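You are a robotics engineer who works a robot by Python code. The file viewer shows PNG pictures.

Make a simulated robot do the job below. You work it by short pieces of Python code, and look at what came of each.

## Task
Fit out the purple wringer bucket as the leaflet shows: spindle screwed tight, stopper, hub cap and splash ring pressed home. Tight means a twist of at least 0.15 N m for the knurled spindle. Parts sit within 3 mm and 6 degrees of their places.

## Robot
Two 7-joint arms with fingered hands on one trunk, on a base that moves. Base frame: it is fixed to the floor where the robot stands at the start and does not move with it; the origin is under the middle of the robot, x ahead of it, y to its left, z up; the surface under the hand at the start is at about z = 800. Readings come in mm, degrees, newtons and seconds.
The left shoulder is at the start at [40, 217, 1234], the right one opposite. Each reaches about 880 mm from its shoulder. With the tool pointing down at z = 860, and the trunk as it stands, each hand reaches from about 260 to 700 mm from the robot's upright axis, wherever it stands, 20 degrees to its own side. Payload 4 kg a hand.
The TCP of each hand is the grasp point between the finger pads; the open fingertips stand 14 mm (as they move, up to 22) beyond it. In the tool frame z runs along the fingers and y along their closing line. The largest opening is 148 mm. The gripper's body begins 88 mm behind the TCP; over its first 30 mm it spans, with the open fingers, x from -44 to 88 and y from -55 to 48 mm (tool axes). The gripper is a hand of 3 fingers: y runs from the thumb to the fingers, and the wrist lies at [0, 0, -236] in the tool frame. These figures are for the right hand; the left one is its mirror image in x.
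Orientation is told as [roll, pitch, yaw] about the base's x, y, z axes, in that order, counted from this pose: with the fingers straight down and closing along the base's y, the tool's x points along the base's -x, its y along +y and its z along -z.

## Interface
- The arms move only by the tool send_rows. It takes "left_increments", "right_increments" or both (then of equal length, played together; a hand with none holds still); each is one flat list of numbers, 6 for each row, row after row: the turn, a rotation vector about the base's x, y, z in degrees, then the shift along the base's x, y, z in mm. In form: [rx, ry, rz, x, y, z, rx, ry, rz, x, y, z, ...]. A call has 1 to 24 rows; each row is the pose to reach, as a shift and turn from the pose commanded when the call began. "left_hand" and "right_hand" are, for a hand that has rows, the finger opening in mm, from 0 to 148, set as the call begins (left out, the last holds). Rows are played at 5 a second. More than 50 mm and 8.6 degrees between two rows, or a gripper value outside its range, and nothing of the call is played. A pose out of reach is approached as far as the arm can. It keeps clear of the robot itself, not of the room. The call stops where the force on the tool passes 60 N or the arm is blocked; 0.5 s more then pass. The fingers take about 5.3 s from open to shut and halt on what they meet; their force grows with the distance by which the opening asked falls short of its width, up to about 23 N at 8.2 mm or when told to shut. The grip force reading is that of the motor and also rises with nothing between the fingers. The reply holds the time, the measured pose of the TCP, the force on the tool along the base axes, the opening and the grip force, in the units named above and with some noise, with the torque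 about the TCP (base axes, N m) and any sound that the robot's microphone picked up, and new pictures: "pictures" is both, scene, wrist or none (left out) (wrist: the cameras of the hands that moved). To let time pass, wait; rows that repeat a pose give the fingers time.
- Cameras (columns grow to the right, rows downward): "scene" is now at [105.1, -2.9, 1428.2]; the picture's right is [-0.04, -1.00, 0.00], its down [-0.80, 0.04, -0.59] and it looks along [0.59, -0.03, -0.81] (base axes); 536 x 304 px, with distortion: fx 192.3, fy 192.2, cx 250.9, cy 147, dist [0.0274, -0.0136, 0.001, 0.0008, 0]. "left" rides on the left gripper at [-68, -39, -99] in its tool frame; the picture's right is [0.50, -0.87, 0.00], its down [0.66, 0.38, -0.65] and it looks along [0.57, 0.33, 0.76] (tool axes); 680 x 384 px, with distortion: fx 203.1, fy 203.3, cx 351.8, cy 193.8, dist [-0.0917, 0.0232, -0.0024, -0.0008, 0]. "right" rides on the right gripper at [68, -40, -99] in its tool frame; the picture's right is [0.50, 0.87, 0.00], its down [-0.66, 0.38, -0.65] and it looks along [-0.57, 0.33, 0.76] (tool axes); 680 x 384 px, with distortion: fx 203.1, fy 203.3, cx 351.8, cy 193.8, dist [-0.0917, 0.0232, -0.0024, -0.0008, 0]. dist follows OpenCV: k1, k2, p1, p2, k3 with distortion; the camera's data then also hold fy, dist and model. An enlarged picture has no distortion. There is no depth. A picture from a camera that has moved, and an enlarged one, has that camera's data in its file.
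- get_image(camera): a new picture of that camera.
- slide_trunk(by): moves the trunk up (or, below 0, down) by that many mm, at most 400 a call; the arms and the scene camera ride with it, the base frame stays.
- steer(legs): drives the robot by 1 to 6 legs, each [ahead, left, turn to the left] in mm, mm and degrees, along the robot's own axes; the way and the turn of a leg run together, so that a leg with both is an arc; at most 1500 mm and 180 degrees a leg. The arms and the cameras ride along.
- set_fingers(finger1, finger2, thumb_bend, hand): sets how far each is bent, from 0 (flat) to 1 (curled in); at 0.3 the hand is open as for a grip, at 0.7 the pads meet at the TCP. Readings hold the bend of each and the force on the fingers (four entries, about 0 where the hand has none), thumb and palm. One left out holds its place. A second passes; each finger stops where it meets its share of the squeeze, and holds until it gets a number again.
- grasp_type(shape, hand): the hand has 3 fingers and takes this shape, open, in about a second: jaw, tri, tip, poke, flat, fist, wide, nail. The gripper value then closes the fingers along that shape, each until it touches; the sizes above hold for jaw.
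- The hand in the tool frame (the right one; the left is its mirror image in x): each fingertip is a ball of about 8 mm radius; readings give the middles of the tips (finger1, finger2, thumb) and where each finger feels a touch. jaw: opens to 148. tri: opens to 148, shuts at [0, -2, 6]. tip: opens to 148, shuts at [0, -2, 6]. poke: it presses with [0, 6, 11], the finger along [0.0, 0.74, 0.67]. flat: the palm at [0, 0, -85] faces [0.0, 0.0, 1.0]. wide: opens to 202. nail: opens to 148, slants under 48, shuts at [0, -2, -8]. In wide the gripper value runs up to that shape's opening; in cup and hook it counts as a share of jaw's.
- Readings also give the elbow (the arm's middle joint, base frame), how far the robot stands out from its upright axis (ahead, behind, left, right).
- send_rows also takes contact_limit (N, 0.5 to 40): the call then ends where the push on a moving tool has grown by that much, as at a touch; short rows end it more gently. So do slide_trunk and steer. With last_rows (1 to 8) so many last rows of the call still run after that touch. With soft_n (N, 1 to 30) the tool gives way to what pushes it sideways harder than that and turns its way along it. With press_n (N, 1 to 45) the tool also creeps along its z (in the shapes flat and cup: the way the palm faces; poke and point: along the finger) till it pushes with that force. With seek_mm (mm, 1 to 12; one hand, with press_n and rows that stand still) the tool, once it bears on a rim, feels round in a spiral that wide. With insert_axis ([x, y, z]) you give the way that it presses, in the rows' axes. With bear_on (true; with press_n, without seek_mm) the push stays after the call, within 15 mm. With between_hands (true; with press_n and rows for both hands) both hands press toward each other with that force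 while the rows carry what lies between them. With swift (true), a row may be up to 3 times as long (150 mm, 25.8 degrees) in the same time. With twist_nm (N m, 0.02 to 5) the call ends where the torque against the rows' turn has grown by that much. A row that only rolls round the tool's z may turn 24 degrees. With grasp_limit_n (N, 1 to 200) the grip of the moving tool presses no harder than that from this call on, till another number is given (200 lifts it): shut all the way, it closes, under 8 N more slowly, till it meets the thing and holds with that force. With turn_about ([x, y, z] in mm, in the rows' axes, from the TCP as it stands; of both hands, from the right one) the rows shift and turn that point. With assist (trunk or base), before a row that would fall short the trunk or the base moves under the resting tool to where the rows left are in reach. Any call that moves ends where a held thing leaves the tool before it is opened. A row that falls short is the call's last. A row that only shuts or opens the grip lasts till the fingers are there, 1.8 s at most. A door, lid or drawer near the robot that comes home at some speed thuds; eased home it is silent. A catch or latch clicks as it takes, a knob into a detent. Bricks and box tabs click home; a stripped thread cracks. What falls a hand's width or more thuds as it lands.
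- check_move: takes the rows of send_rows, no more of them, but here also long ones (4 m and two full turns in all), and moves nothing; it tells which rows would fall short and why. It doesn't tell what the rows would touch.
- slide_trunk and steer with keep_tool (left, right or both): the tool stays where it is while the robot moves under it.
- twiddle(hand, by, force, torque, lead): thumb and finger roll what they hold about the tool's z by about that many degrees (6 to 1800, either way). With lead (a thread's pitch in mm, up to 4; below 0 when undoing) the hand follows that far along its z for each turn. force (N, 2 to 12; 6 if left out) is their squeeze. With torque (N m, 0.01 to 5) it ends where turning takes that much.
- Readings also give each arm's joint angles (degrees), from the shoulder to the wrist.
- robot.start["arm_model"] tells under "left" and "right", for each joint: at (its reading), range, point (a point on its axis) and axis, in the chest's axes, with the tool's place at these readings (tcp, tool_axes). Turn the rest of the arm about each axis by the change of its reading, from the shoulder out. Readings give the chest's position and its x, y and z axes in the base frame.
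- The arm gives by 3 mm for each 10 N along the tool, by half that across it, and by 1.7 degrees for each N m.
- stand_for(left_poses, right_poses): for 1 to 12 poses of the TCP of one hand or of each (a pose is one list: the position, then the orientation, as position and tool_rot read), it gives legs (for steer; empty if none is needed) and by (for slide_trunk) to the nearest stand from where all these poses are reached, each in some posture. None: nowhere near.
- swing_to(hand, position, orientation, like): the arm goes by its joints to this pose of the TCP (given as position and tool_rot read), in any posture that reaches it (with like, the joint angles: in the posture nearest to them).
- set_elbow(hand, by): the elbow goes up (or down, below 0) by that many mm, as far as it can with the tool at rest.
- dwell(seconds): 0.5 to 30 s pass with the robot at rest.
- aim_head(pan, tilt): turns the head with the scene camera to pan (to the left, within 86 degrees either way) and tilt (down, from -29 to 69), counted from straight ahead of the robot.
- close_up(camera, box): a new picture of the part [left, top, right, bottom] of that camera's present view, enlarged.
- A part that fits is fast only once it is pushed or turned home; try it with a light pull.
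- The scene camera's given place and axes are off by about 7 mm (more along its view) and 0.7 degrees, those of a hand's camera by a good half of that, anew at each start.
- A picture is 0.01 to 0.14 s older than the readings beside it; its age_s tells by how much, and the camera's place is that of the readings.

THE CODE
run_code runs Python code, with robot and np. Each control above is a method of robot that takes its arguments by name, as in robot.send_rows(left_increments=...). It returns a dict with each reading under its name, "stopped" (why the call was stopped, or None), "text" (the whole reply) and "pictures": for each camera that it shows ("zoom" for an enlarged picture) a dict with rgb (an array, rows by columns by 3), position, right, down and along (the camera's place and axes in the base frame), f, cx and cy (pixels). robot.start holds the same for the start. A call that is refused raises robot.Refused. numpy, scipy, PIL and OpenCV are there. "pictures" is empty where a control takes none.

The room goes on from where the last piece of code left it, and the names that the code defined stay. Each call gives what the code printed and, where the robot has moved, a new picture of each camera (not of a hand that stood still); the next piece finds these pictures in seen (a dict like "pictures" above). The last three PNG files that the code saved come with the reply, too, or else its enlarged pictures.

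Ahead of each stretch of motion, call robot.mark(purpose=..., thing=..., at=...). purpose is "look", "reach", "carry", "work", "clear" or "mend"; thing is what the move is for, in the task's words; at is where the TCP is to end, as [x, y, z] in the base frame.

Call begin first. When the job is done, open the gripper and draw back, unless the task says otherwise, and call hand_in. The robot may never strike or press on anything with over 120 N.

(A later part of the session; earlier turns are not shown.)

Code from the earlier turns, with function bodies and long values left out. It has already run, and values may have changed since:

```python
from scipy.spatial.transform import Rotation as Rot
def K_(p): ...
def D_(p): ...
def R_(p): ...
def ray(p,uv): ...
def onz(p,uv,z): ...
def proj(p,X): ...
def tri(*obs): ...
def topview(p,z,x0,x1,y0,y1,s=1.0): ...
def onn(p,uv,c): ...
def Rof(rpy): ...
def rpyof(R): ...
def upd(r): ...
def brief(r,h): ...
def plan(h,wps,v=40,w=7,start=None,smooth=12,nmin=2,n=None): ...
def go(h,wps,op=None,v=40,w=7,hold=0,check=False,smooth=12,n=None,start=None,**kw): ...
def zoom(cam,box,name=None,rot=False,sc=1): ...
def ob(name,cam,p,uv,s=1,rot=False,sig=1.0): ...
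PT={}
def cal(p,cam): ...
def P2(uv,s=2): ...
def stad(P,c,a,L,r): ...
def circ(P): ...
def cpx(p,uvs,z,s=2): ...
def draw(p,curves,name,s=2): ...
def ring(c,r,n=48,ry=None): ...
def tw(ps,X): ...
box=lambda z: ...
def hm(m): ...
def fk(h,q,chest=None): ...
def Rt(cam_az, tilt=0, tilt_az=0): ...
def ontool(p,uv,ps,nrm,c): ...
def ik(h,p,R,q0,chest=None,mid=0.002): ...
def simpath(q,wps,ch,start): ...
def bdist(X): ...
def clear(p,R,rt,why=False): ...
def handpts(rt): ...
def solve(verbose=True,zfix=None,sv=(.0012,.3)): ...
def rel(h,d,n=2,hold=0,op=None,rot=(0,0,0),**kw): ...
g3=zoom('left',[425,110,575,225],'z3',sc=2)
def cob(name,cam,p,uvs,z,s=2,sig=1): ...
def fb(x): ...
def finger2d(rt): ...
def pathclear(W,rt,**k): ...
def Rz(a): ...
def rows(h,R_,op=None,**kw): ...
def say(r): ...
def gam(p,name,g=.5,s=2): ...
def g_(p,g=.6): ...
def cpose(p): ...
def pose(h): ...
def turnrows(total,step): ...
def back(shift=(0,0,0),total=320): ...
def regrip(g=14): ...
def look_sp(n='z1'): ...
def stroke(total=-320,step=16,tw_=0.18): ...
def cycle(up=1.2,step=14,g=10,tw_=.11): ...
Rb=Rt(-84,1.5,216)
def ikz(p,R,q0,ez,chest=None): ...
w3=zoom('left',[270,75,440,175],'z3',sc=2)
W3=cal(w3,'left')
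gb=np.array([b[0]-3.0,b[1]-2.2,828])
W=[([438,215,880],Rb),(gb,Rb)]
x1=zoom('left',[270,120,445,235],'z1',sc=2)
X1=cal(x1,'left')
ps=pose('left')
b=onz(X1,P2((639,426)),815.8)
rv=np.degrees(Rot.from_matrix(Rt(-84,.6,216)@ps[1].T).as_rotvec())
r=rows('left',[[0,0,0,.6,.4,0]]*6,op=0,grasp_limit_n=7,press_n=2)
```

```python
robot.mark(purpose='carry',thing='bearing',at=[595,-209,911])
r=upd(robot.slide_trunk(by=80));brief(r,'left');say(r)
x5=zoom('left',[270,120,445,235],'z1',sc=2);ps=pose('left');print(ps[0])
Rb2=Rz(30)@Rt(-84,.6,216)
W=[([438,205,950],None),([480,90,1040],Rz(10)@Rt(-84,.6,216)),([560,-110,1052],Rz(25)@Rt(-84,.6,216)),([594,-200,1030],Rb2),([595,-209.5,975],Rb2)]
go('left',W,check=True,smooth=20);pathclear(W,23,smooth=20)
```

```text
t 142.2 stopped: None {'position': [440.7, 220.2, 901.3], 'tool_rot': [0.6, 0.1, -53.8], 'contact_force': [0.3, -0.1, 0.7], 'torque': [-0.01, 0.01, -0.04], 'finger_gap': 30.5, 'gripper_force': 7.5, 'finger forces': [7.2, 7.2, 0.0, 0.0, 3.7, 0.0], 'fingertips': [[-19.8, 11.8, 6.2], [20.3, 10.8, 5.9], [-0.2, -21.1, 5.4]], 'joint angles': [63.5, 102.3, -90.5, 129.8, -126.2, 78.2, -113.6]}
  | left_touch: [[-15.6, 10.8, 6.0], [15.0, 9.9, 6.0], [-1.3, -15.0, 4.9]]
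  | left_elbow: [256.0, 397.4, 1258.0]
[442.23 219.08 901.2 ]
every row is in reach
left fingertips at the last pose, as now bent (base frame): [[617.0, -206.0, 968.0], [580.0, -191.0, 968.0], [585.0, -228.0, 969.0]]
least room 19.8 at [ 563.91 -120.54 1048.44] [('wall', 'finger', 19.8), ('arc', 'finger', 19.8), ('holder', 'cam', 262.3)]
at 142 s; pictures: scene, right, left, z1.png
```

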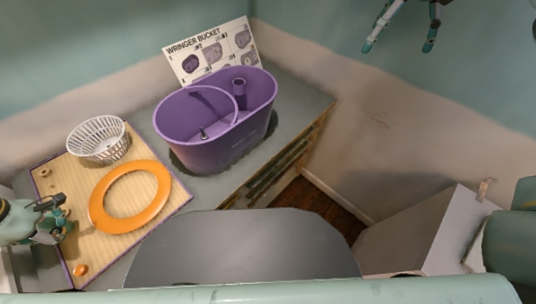

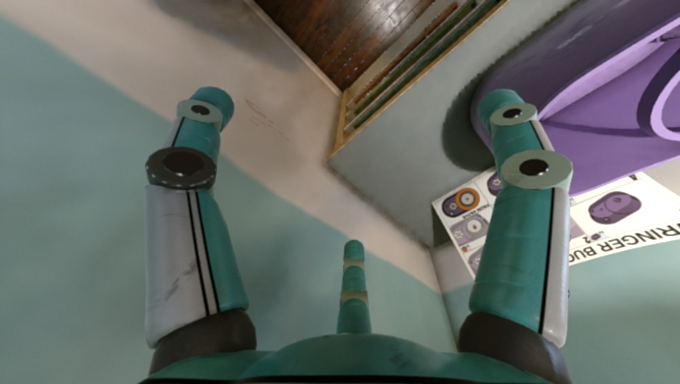

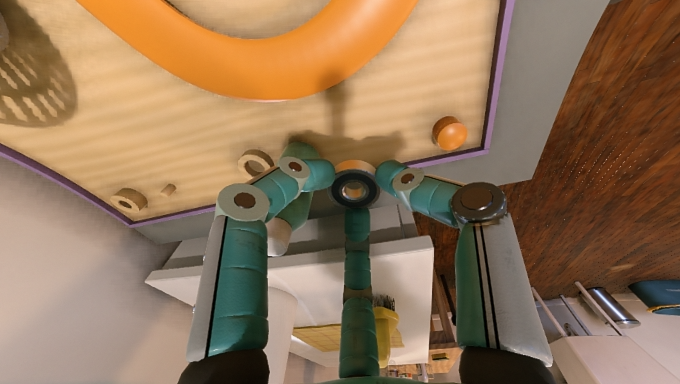

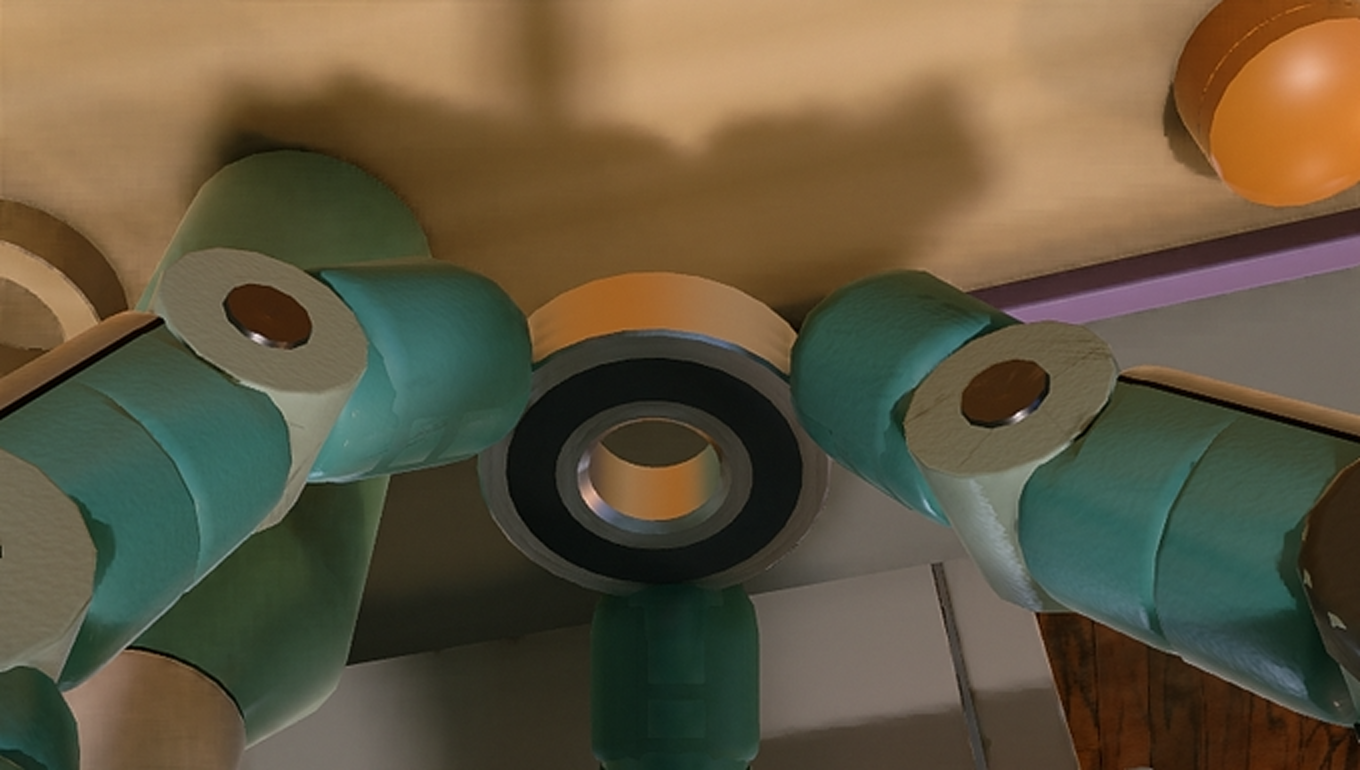

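```python
y0=zoom('scene',[160,105,250,156],'z3',sc=2)
r=go('left',W,v=36,smooth=20,hold=1);say(r)
y1=zoom('left',[280,125,430,225]);gam(y1,'z1',.7);y2=zoom('scene',[155,95,245,146]);gam(y2,'z2',.7);print(pose('left')[0])
```

```text
t 147.2 stopped: None {'position': [593.5, -208.7, 971.1], 'tool_rot': [0.4, 0.0, -24.3], 'contact_force': [0.4, 0.6, 0.5], 'torque': [0.01, 0.01, 0.0], 'finger_gap': 29.8, 'gripper_force': 6.9, 'finger forces': [7.4, 7.0, 0.0, 0.0, 3.3, 0.0], 'fingertips': [[-19.8, 11.8, 6.2], [19.5, 11.8, 6.0], [0.6, -21.1, 6.1]], 'joint angles': [78.4, 28.5, -75.6, 91.9, -143.3, 123.0, -74.0]}
  | left_touch: [[-14.4, 10.4, 6.6], [13.6, 9.9, 6.3], [-1.0, -14.8, 5.6]]
  | left_elbow: [523.9, 60.8, 1173.8]
  | left joints allow a turn about the tool's z of: [110.0, -260.0]
[ 593.85 -210.12  972.36]
at 147 s; pictures: scene, left, z3.png, z1.png, z2.png
```

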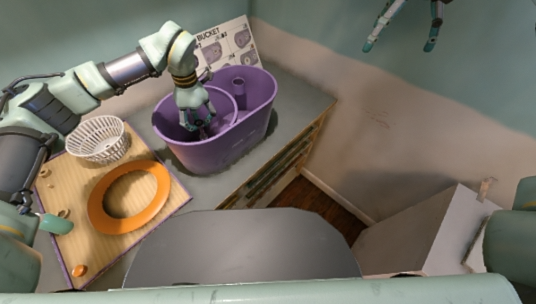

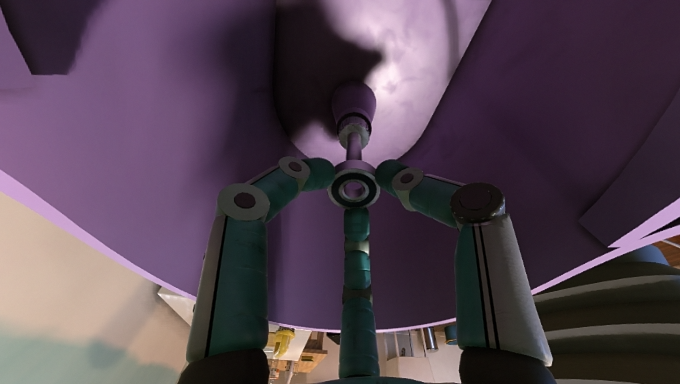

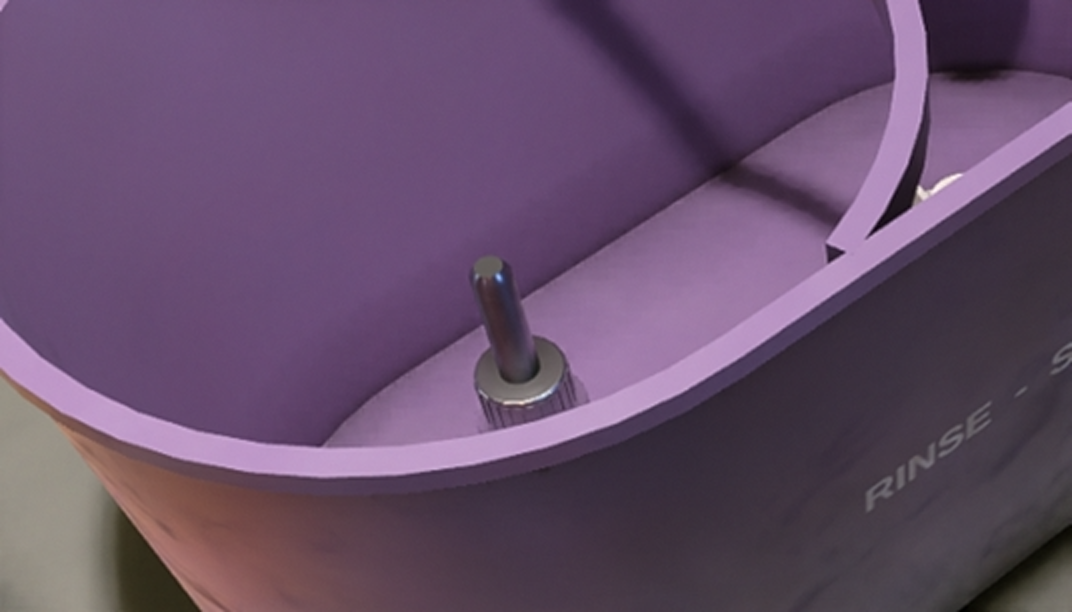

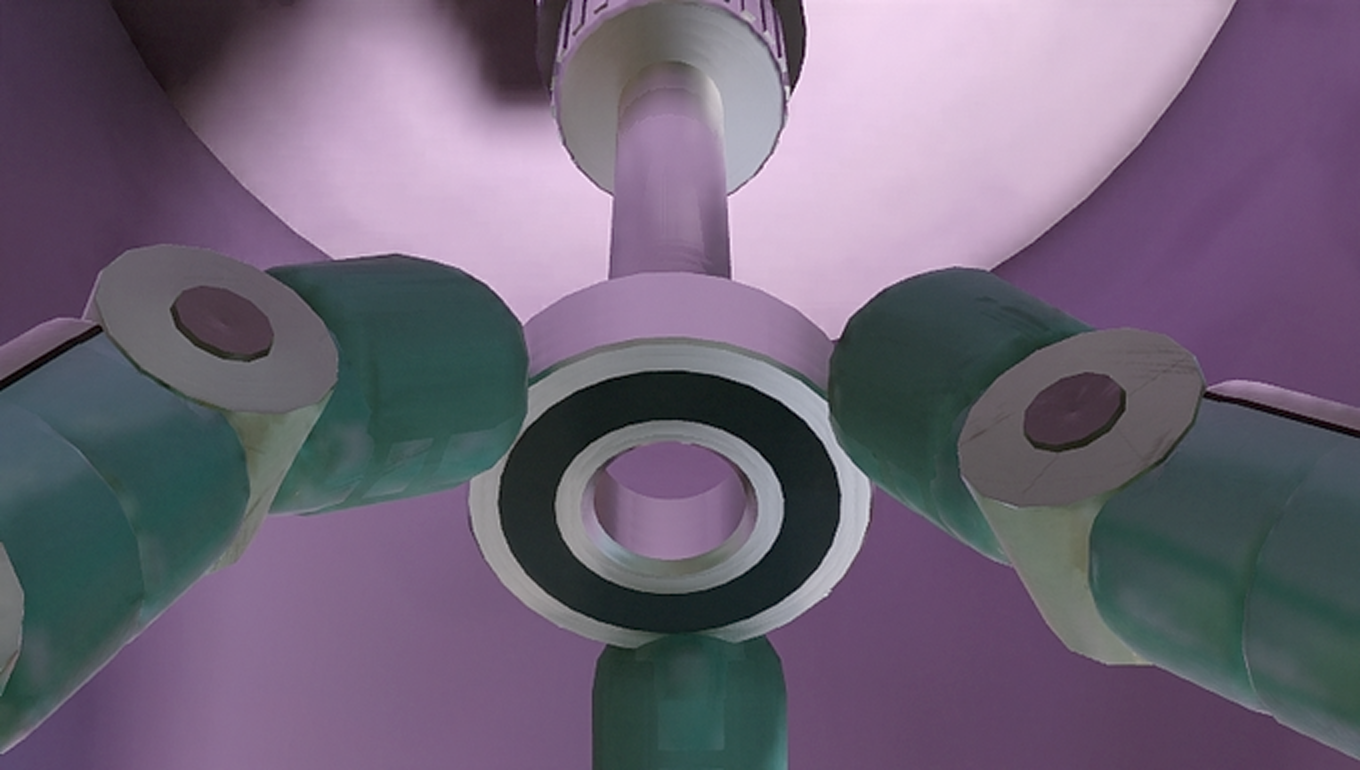

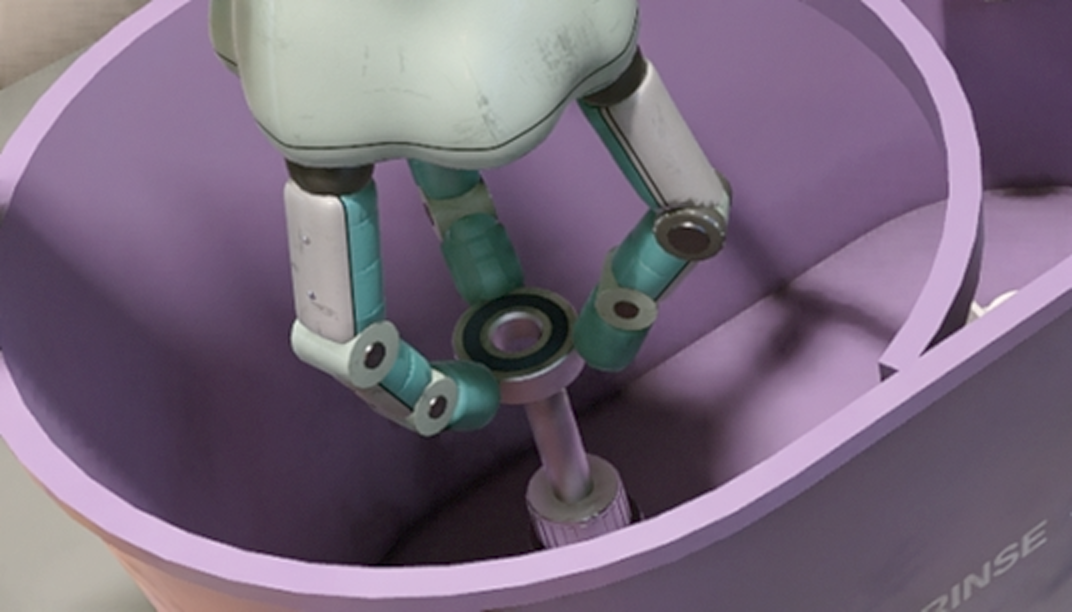

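```python
Y1=cal(y1,'left');Y2=cal(y2,'scene');Y0=cal(y0,'scene');ps=pose('left')
def cen(p,uvs,z):
    c,res=cpx(p,uvs,z);return proj(p,[c[0],c[1],z])[0],c
ub,cb=cen(Y1,[(499,503),(550,408),(668,371),(790,410),(840,503),(790,595),(550,595)],967.5)
uk,ck=cen(Y1,[(557,105),(590,32),(670,3),(750,32),(783,105),(750,180),(590,178)],897)
print(cb,ck)
B,e1_=tri((Y1,ub),(Y2,P2((516,331))));Kk,e2_=tri((Y1,uk),(Y2,P2((573,487))));print(B,e1_,Kk,e2_)
print(onz(Y2,P2((516,331)),B[2]),onz(Y2,P2((573,487)),Kk[2]),onz(Y0,P2((521,369)),Kk[2]),onz(Y0,P2((488,266)),Kk[2]+44.4))
```

```text
[ 594.42 -207.82   14.03] [ 595.21 -209.05   13.05]
[ 594.8 -207.7  968.1] [0.5, 0.5] [ 596.1 -209.7  899.7] [0.4, 0.4]
[ 595.2  -207.31  968.1 ] [ 596.33 -209.42  899.7 ] [ 595.64 -209.53  899.7 ] [ 596.56 -209.19  944.1 ]
at 147 s; pictures: none, as the robot has not moved
```

```python
r=rows('left',[[0,0,0,1.0,-1.6,-z] for z in (4,9,13,16,19,22,26,31,36,41,46,51,55,58,61,63,65)],contact_limit=2.5)
y3=zoom('left',[280,125,430,285]);gam(y3,'z1',.7);y4=zoom('scene',[155,100,245,151]);gam(y4,'z2',.7);print(pose('left')[0])
```

```text
t 150.7 stopped: stopped in row 15 (left hand): the force on the tool changed by as much as was asked; the commanded pose now lies on the row's line, as far along as the tool got {'position': [595.4, -211.0, 920.2], 'tool_rot': [0.4, 0.0, -24.3], 'contact_force': [-1.0, -0.8, -1.1], 'torque': [-0.01, 0.01, 0.01], 'finger_gap': 29.3, 'gripper_force': 7.2, 'finger forces': [6.7, 6.6, 0.1, 0.0, 3.6, 0.1], 'fingertips': [[-19.8, 13.1, 6.2], [19.5, 11.8, 6.0], [0.6, -21.1, 6.1]], 'joint angles': [74.0, 28.1, -78.0, 89.8, -143.1, 115.6, -71.3]}
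  | left_touch: [[-15.0, 10.2, 5.8], [13.6, 10.4, 6.1], [-0.6, -15.8, 6.2]]
  | left_elbow: [520.2, 61.2, 1145.8]
  | left joints allow a turn about the tool's z of: [110.0, -260.0]
  | stopped in row 15 (left hand): the force on the tool changed by as much as was asked; the commanded pose now lies on the row's line, as far along as the tool got
[ 596.36 -210.97  920.75]
at 151 s; pictures: scene, left, z1.png, z2.png
```

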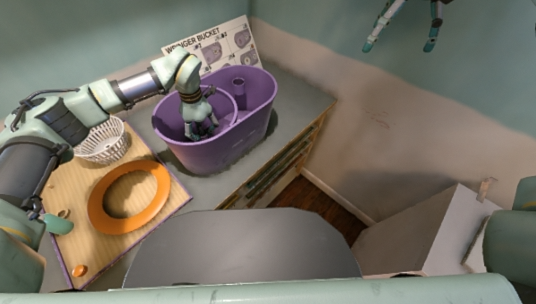

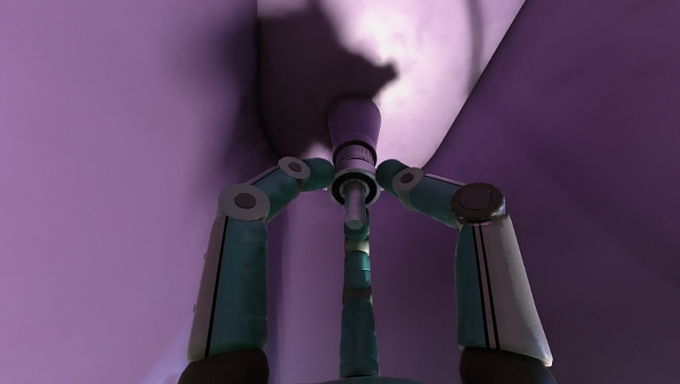

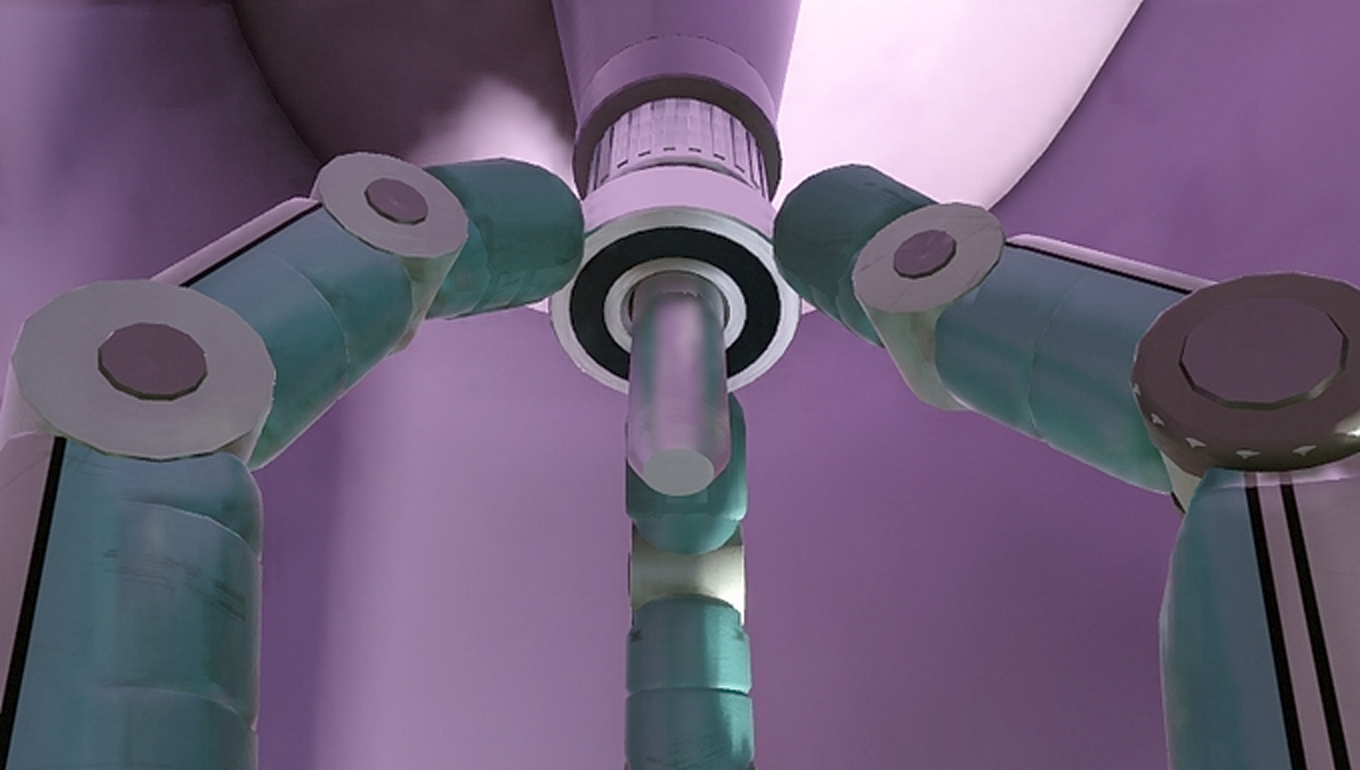

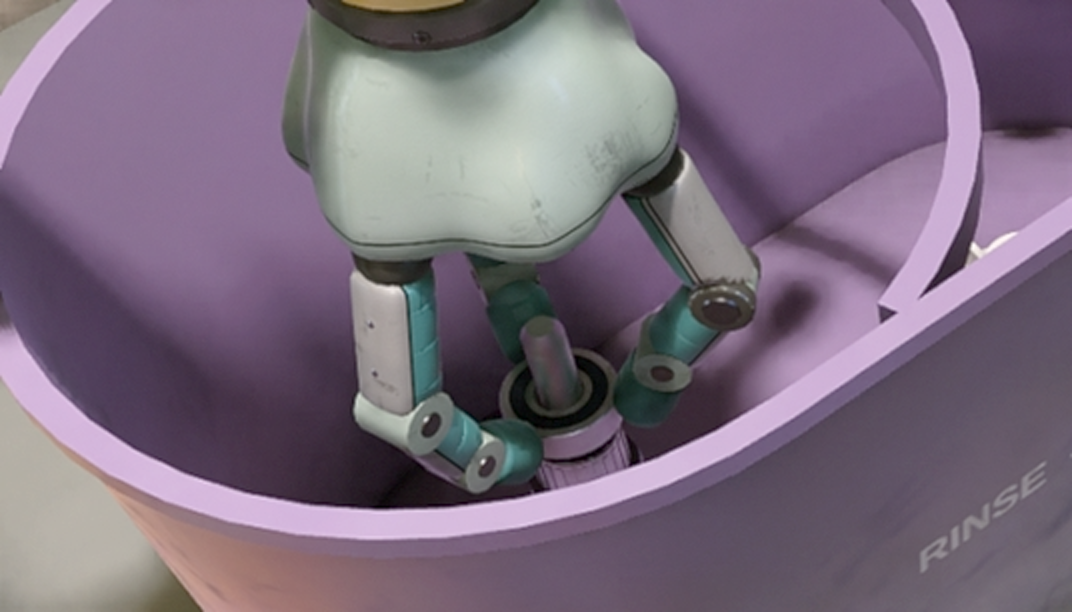

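```python
r=rows('left',[[0,0,0,-.3,-.2,-z] for z in (3,6,8,10,12)],contact_limit=3.5)
y5=zoom('left',[280,125,430,285]);gam(y5,'z1',.7);y6=zoom('scene',[155,100,245,151]);gam(y6,'z2',.7);print(pose('left')[0])
```

```text
t 152.4 stopped: stopped in row 5 (left hand): the force on the tool changed by as much as was asked; the commanded pose now lies on the row's line, as far along as the tool got {'position': [596.5, -211.2, 912.5], 'tool_rot': [0.5, 0.0, -24.3], 'contact_force': [-0.7, -0.8, 2.0], 'torque': [0.0, -0.02, -0.01], 'finger_gap': 29.6, 'gripper_force': 6.4, 'finger forces': [7.3, 7.3, 0.0, 0.0, 3.6, 0.1], 'fingertips': [[-19.8, 13.1, 6.2], [19.5, 11.8, 6.0], [0.6, -21.1, 6.1]], 'joint angles': [73.3, 27.9, -78.3, 89.3, -143.3, 114.6, -71.1]}
  | left_touch: [[-15.2, 11.3, 6.1], [13.3, 10.4, 5.5], [-1.2, -15.3, 5.9]]
  | left_elbow: [519.4, 61.3, 1143.1]
  | left joints allow a turn about the tool's z of: [110.0, -250.0]
  | stopped in row 5 (left hand): the force on the tool changed by as much as was asked; the commanded pose now lies on the row's line, as far along as the tool got
[ 597.42 -211.32  912.68]
at 152 s; pictures: scene, left, z1.png, z2.png
```

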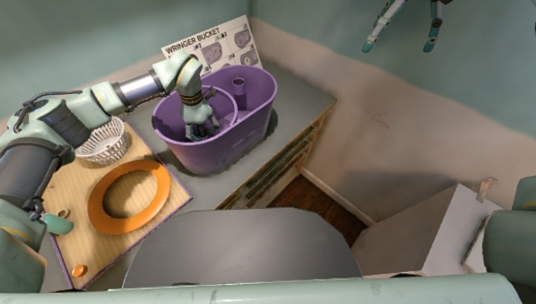

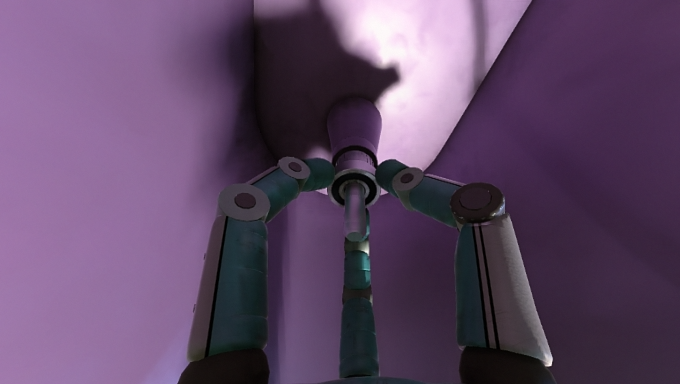

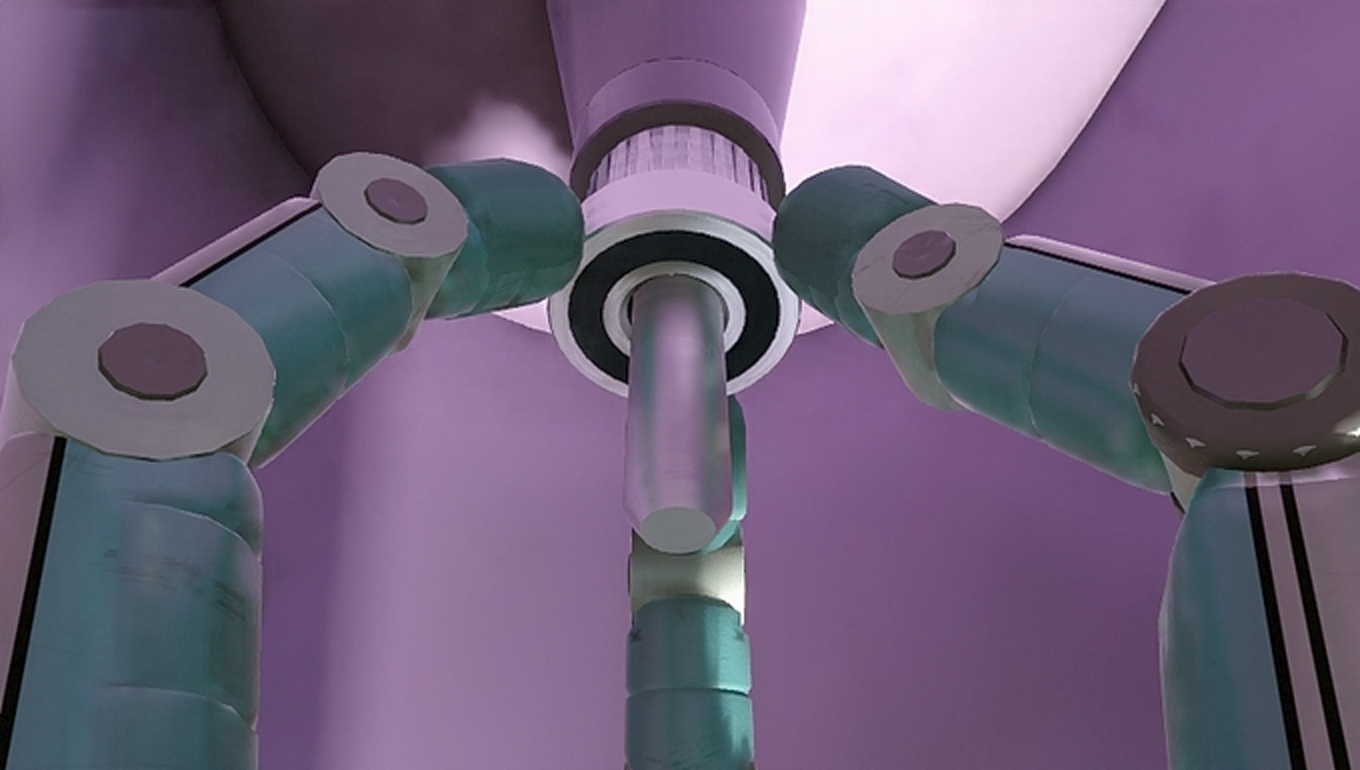

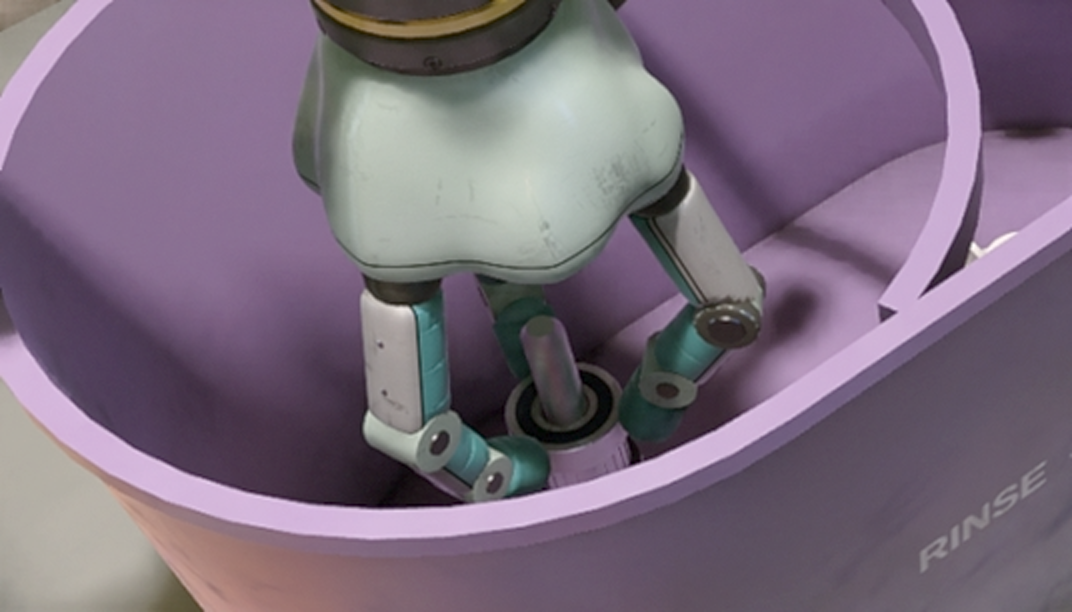

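```python
G3=cal(g3,'left')
for z in (895,900,905):print(z,cpx(G3,[(228,455),(300,325),(450,200),(700,102),(900,105),(1040,190),(1080,310),(1020,460),(880,600),(700,692)],z))
print(cpx(G3,[(442,335),(490,286),(549,315),(500,368)],829),cpx(G3,[(419,305),(440,270),(480,255),(515,265)],811))
ps=pose('left');Rk=Rt(-30)
W=[(ps[0]+[0,0,60],None),([600,-195,1050],None),([640,-70,1055],Rt(-45)),([740,105,985],Rk),([752.5,129.7,925],Rk)]
pathclear(W,30,smooth=14);go('left',W+[([752.5,129.7,828],Rk)],v=42,smooth=14,check=True)
Rw=np.vstack([np.zeros((2,6)),plan('left',W,v=40,smooth=14)])
robot.mark(purpose='reach',thing='basket',at=[752.5,129.7,828])
r=rows('left',Rw,op=44)
a1_=zoom('left',[290,90,420,190],'z1',sc=2);a2_=zoom('scene',[160,105,250,156],'z2',sc=2);print(pose('left')[0])
```

```text
895 (array([755.14, 125.44,  92.34]), array([ 0.2, -0. , -0.7,  0.2,  0.3,  0.1,  0.5, -0.7, -0.3,  0.4]))
900 (array([752.88, 129.63,  90.7 ]), array([ 0.2, -0. , -0.6,  0.2,  0.3,  0.1,  0.5, -0.7, -0.3,  0.4]))
905 (array([750.63, 133.81,  89.05]), array([ 0.2, -0. , -0.6,  0.2,  0.3,  0.1,  0.5, -0.6, -0.3,  0.4]))
(array([752.98, 130.47,  14.22]), array([-0.2,  0.2, -0.2,  0.2])) (array([752.54, 131.44,  14.07]), array([-0.1,  0.2, -0.2,  0.1]))
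least room 13.3 at [ 597.42 -211.32  916.63] [('wall', 'finger', 50.0), ('arc', 'cam', 13.3), ('holder', 'cam', 113.1)]
every row is in reach
left fingertips at the last pose, as now bent (base frame): [[770.0, 143.0, 822.0], [730.0, 142.0, 822.0], [750.0, 109.0, 822.0]]
t 157.9 stopped: None {'position': [747.9, 129.6, 922.3], 'tool_rot': [0.2, 0.2, 0.2], 'contact_force': [-0.1, 0.4, 0.0], 'torque': [0.01, -0.02, 0.01], 'finger_gap': 43.8, 'gripper_force': 0.1, 'finger forces': [0.1, 0.2, 0.0, 0.0, 0.0, 0.0], 'fingertips': [[-26.9, 15.2, 5.5], [26.0, 15.3, 5.7], [0.8, -30.1, 6.0]], 'joint angles': [76.4, 54.7, -78.3, 59.0, -130.0, 104.5, -97.2]}
  | left_elbow: [480.1, 220.7, 1184.5]
  | left joints allow a turn about the tool's z of: [80.0, -280.0]
[749.26 129.21 923.95]
at 158 s; pictures: scene, left, z1.png, z2.png
```

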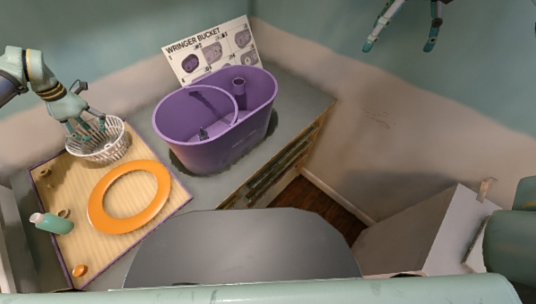

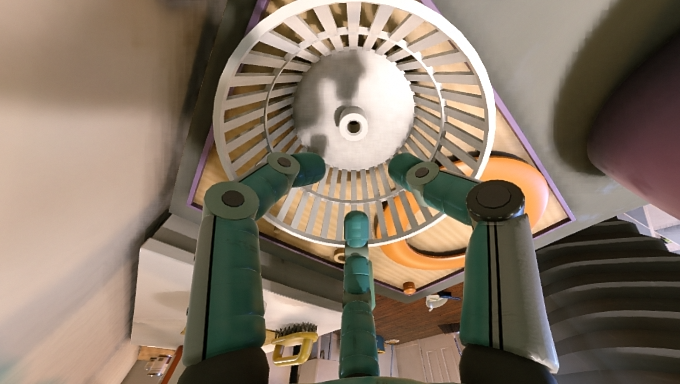

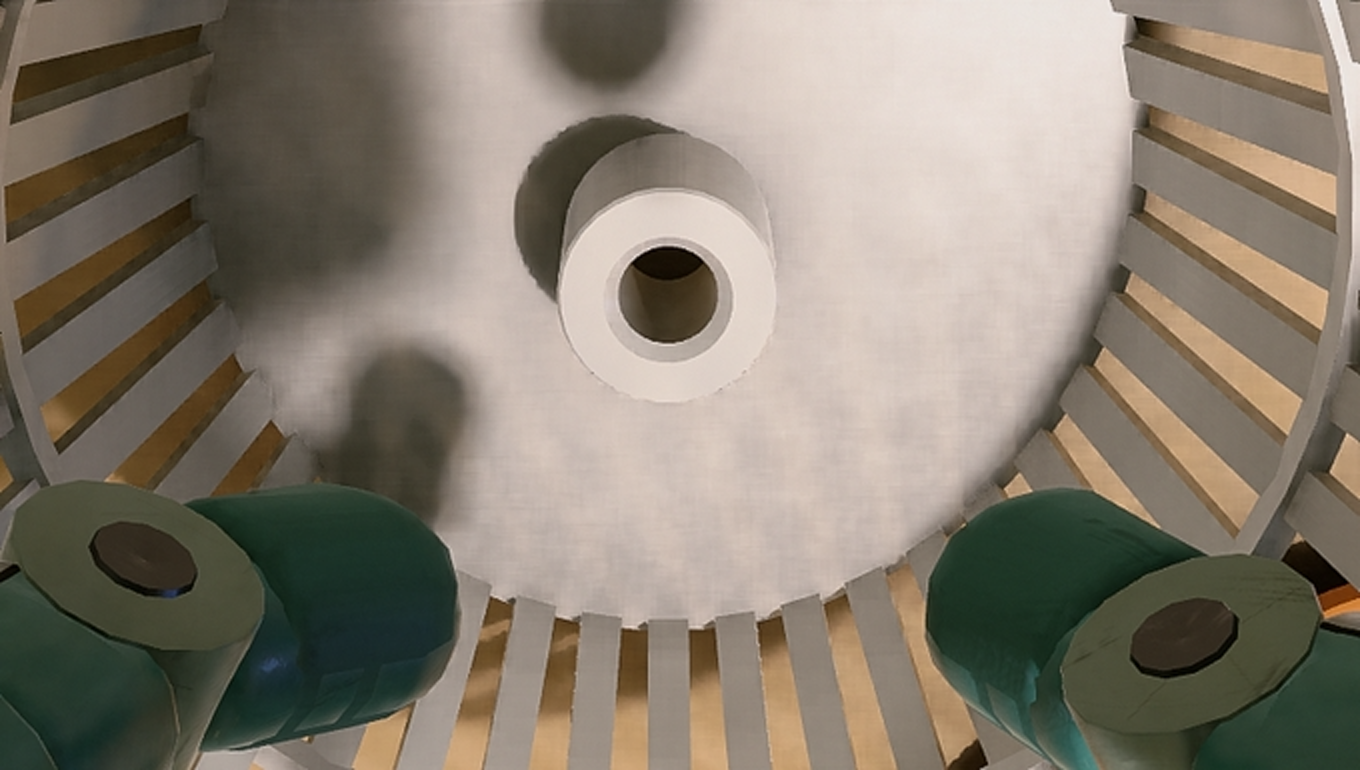

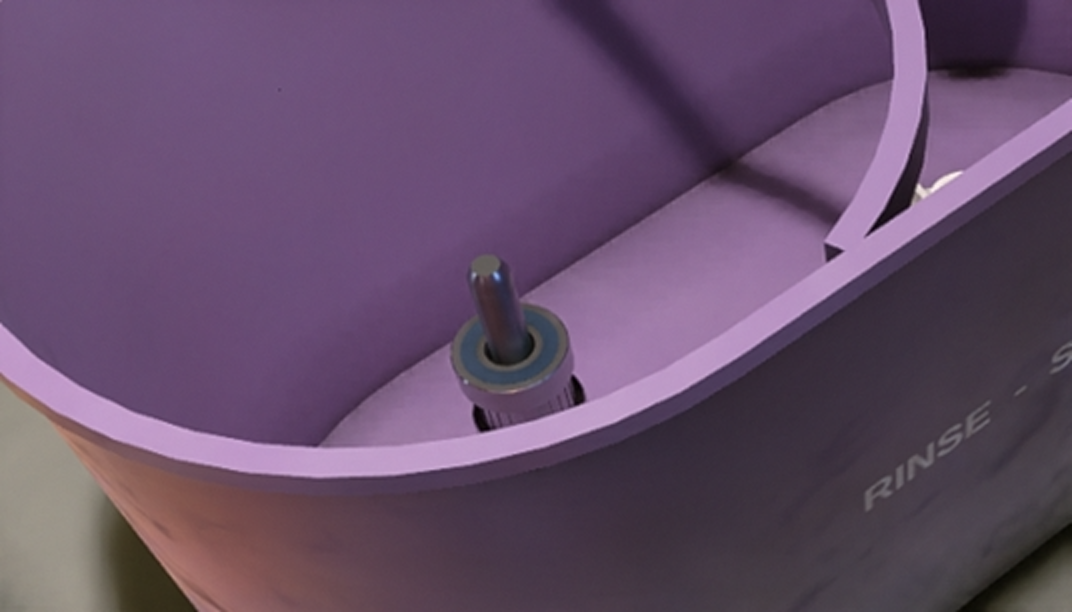

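```python
A1=cal(a1_,'left');hb=onz(A1,P2((668,300)),829);print(hb,PT['bhub'],cpx(A1,[(558,295),(590,218),(668,190),(745,218),(777,295),(668,402)],829))
for z in (809,812):print(z,cpx(A1,[(567,215),(600,157),(667,132),(735,157),(769,215)],z))
gk=np.array([*(hb[:2]*.6+PT['bhub'][:2]*.4),828.5])
r=go('left',[([gk[0],gk[1],880],Rk),(gk,Rk)],v=22,op=40,hold=1);say(r)
a3_=zoom('left',[270,120,445,235],'z1',sc=2);print(pose('left')[0],gk)
```

```text
[751.37 129.69 829.  ] [753.14 129.67 828.98] (array([751.38, 129.78,  13.91]), array([-0.1,  0.2, -0.2,  0.1, -0. ,  0. ]))
809 (array([751.46, 129.59,  14.03]), array([-0. ,  0.1, -0. , -0. ,  0. ]))
812 (array([752.46, 129.03,  13.83]), array([-0. ,  0.1, -0. , -0. ,  0. ]))
t 159.7 stopped: None {'position': [752.6, 130.2, 829.4], 'tool_rot': [0.2, 0.2, 0.2], 'contact_force': [-0.7, 0.2, 0.1], 'torque': [0.01, 0.0, 0.02], 'finger_gap': 39.7, 'gripper_force': 0.3, 'finger forces': [0.0, 0.1, 0.0, 0.0, 0.0, 0.0], 'fingertips': [[-23.9, 14.5, 6.1], [24.1, 13.7, 6.2], [-0.9, -28.1, 5.6]], 'joint angles': [65.2, 48.6, -72.2, 47.5, -129.3, 93.6, -98.5]}
  | left_elbow: [484.5, 192.8, 1131.5]
  | left joints allow a turn about the tool's z of: [70.0, -280.0]
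[753.56 129.64 830.65] [752.08 129.68 828.5 ]
at 160 s; pictures: scene, left, z1.png
```

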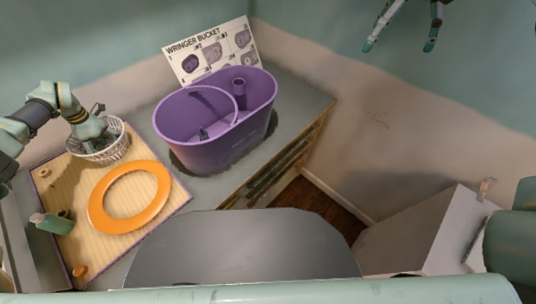

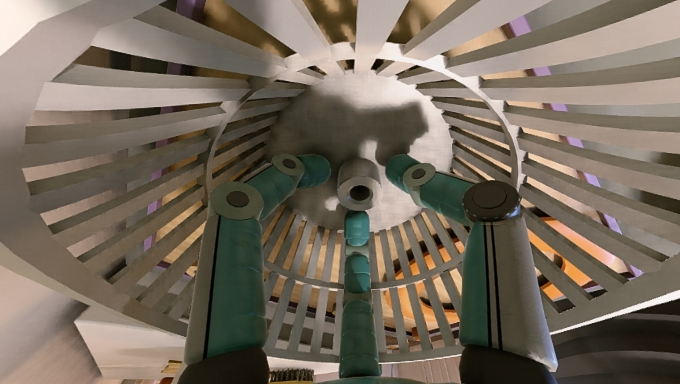

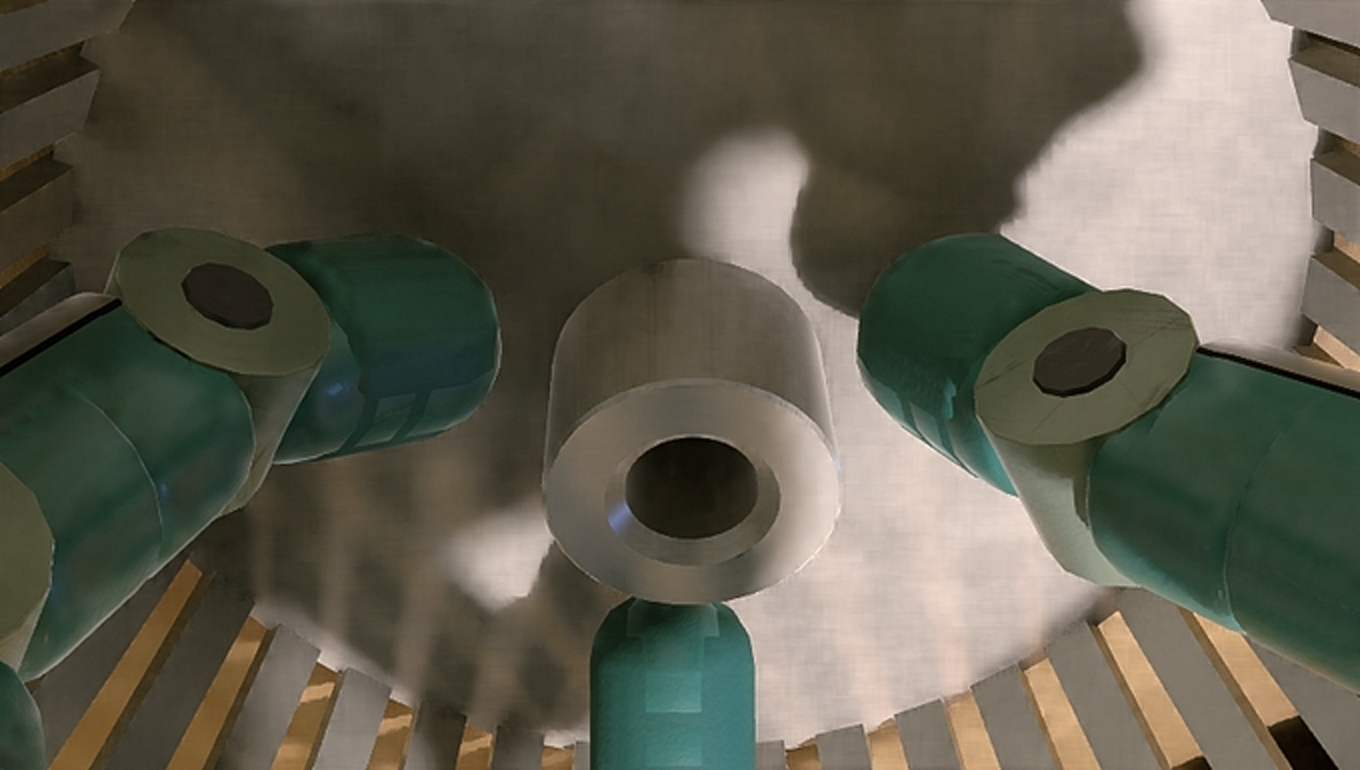

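```python
A3=cal(a3_,'left');ps=pose('left');X,e=tri((A3,P2((693,500))),(A1,P2((668,300))));print(X,e)
hb=onz(A3,P2((693,500)),830);d=np.r_[hb[:2]-ps[0][:2],-1.5];print(hb,d);assert np.linalg.norm(d)<5
r=rows('left',[[0,0,0,d[0]*.8,d[1]*.8,d[2]]]*5,op=0,grasp_limit_n=14)
a4_=zoom('left',[270,120,445,235],'z1',sc=2);pk=pose('left');print(pk[0],rpyof(pk[1]));LK0=robot.get_image(camera='left')['pictures']['left']
```

```text
[750.9 129.4 828.3] [0.5, 0.5]
[752.06 128.29 830.  ] [-1.5  -1.35 -1.5 ]
t 161.2 stopped: None {'position': [752.0, 130.3, 829.1], 'tool_rot': [0.2, 0.2, 0.2], 'contact_force': [0.6, -0.5, 1.3], 'torque': [0.0, -0.01, 0.01], 'finger_gap': 23.6, 'gripper_force': 9.8, 'finger forces': [9.0, 8.3, 0.0, 0.0, 8.9, 0.0], 'fingertips': [[-16.7, 10.2, 6.3], [15.5, 11.0, 4.9], [-0.4, -18.0, 6.3]], 'joint angles': [64.9, 48.6, -72.1, 47.9, -129.3, 93.3, -98.1]}
  | left_mean force: [-0.17, -0.38, 0.33]
  | left_touch: [[-12.0, 7.0, 6.2], [10.9, 7.9, 4.9], [-0.4, -13.3, 6.2]]
  | left_elbow: [483.0, 191.8, 1131.5]
  | left joints allow a turn about the tool's z of: [70.0, -280.0]
[752.11 129.1  827.24] [0.1  0.14 0.07]
at 161 s; pictures: scene, left, z1.png
```

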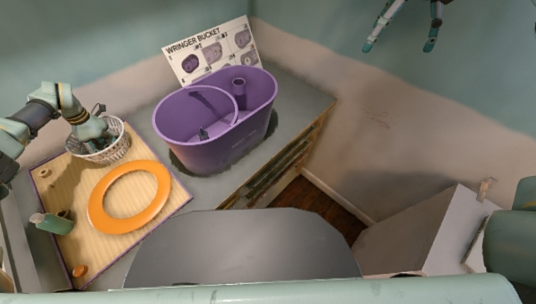

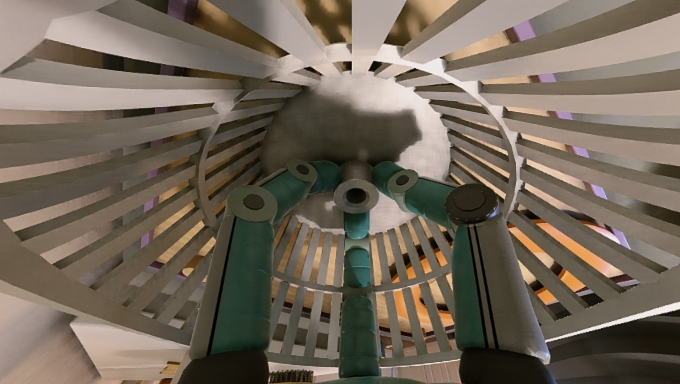

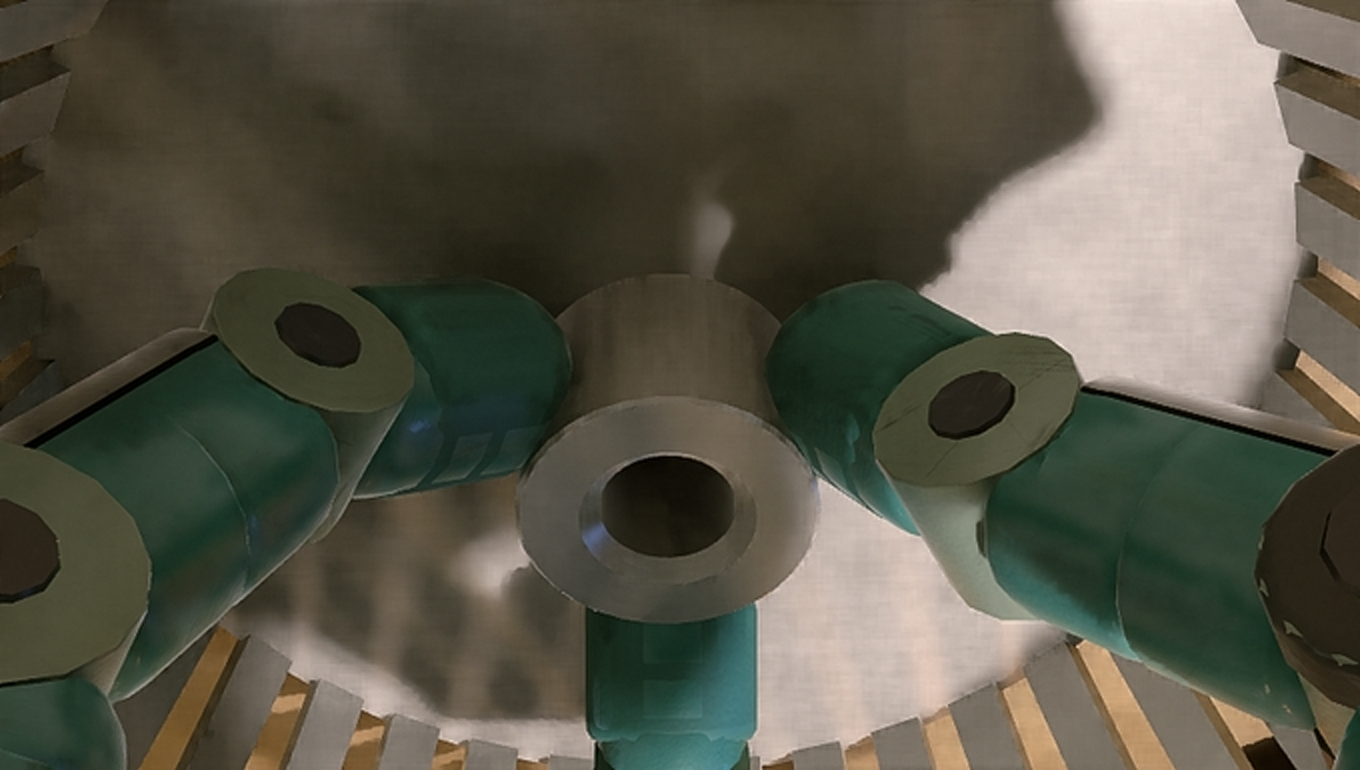

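```python
Rk2=Rt(-54)
W=[(pk[0]+[0,0,50],None),([715,60,1020],Rt(-36)),([670,-40,1062],Rt(-44)),([605,-192,1062],Rk2),([596.8,-209.3,1030],Rk2),([596.8,-209.3,978],Rk2)]
go('left',W,v=34,smooth=14,check=True);Rw=plan('left',W,v=34,smooth=14);P=pk[0]+Rw[:,3:];print(np.c_[np.linalg.norm(P[:,:2]-[596.5,-209.3],axis=1),P[:,2]].round().tolist())
robot.mark(purpose='carry',thing='basket',at=[596.8,-209.3,930])
r=go('left',W,v=34,smooth=14,hold=1);say(r)
b1_=zoom('left',[270,120,445,235],'z1',sc=2);b2_=zoom('scene',[148,78,255,158],'z2',sc=2);ps=pose('left');print(ps[0],rpyof(ps[1]))
```

```text
every row is in reach
left fingertips at the last pose, as now bent (base frame): [[616.0, -207.0, 973.0], [586.0, -193.0, 974.0], [589.0, -225.0, 973.0]]
[[372.0, 844.0], [370.0, 876.0], [357.0, 906.0], [341.0, 935.0], [325.0, 964.0], [309.0, 994.0], [289.0, 1019.0], [260.0, 1033.0], [229.0, 1045.0], [198.0, 1056.0], [166.0, 1062.0], [133.0, 1062.0], [99.0, 1062.0], [66.0, 1062.0], [34.0, 1061.0], [10.0, 1045.0], [1.0, 1014.0], [0.0, 990.0], [0.0, 978.0]]
t 166.6 stopped: None {'position': [594.9, -208.3, 979.1], 'tool_rot': [-0.2, -0.1, -23.9], 'contact_force': [-0.1, -0.3, -2.3], 'torque': [-0.01, 0.0, -0.03], 'finger_gap': 23.3, 'gripper_force': 13.8, 'finger forces': [14.4, 12.7, 0.0, 0.0, 12.1, 0.1], 'fingertips': [[-16.8, 9.7, 6.0], [15.5, 11.0, 4.9], [0.2, -17.5, 4.5]], 'joint angles': [80.2, 29.3, -77.9, 91.7, -139.4, 119.8, -72.0]}
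  | left_touch: [[-12.0, 8.4, 5.0], [11.7, 7.8, 4.3], [-0.5, -12.9, 4.6]]
  | left_elbow: [525.5, 67.3, 1185.5]
  | left joints allow a turn about the tool's z of: [110.0, -260.0]
[ 595.84 -207.03  979.  ] [ -0.2   -0.14 -23.91]
at 167 s; pictures: scene, left, z1.png, z2.png
```

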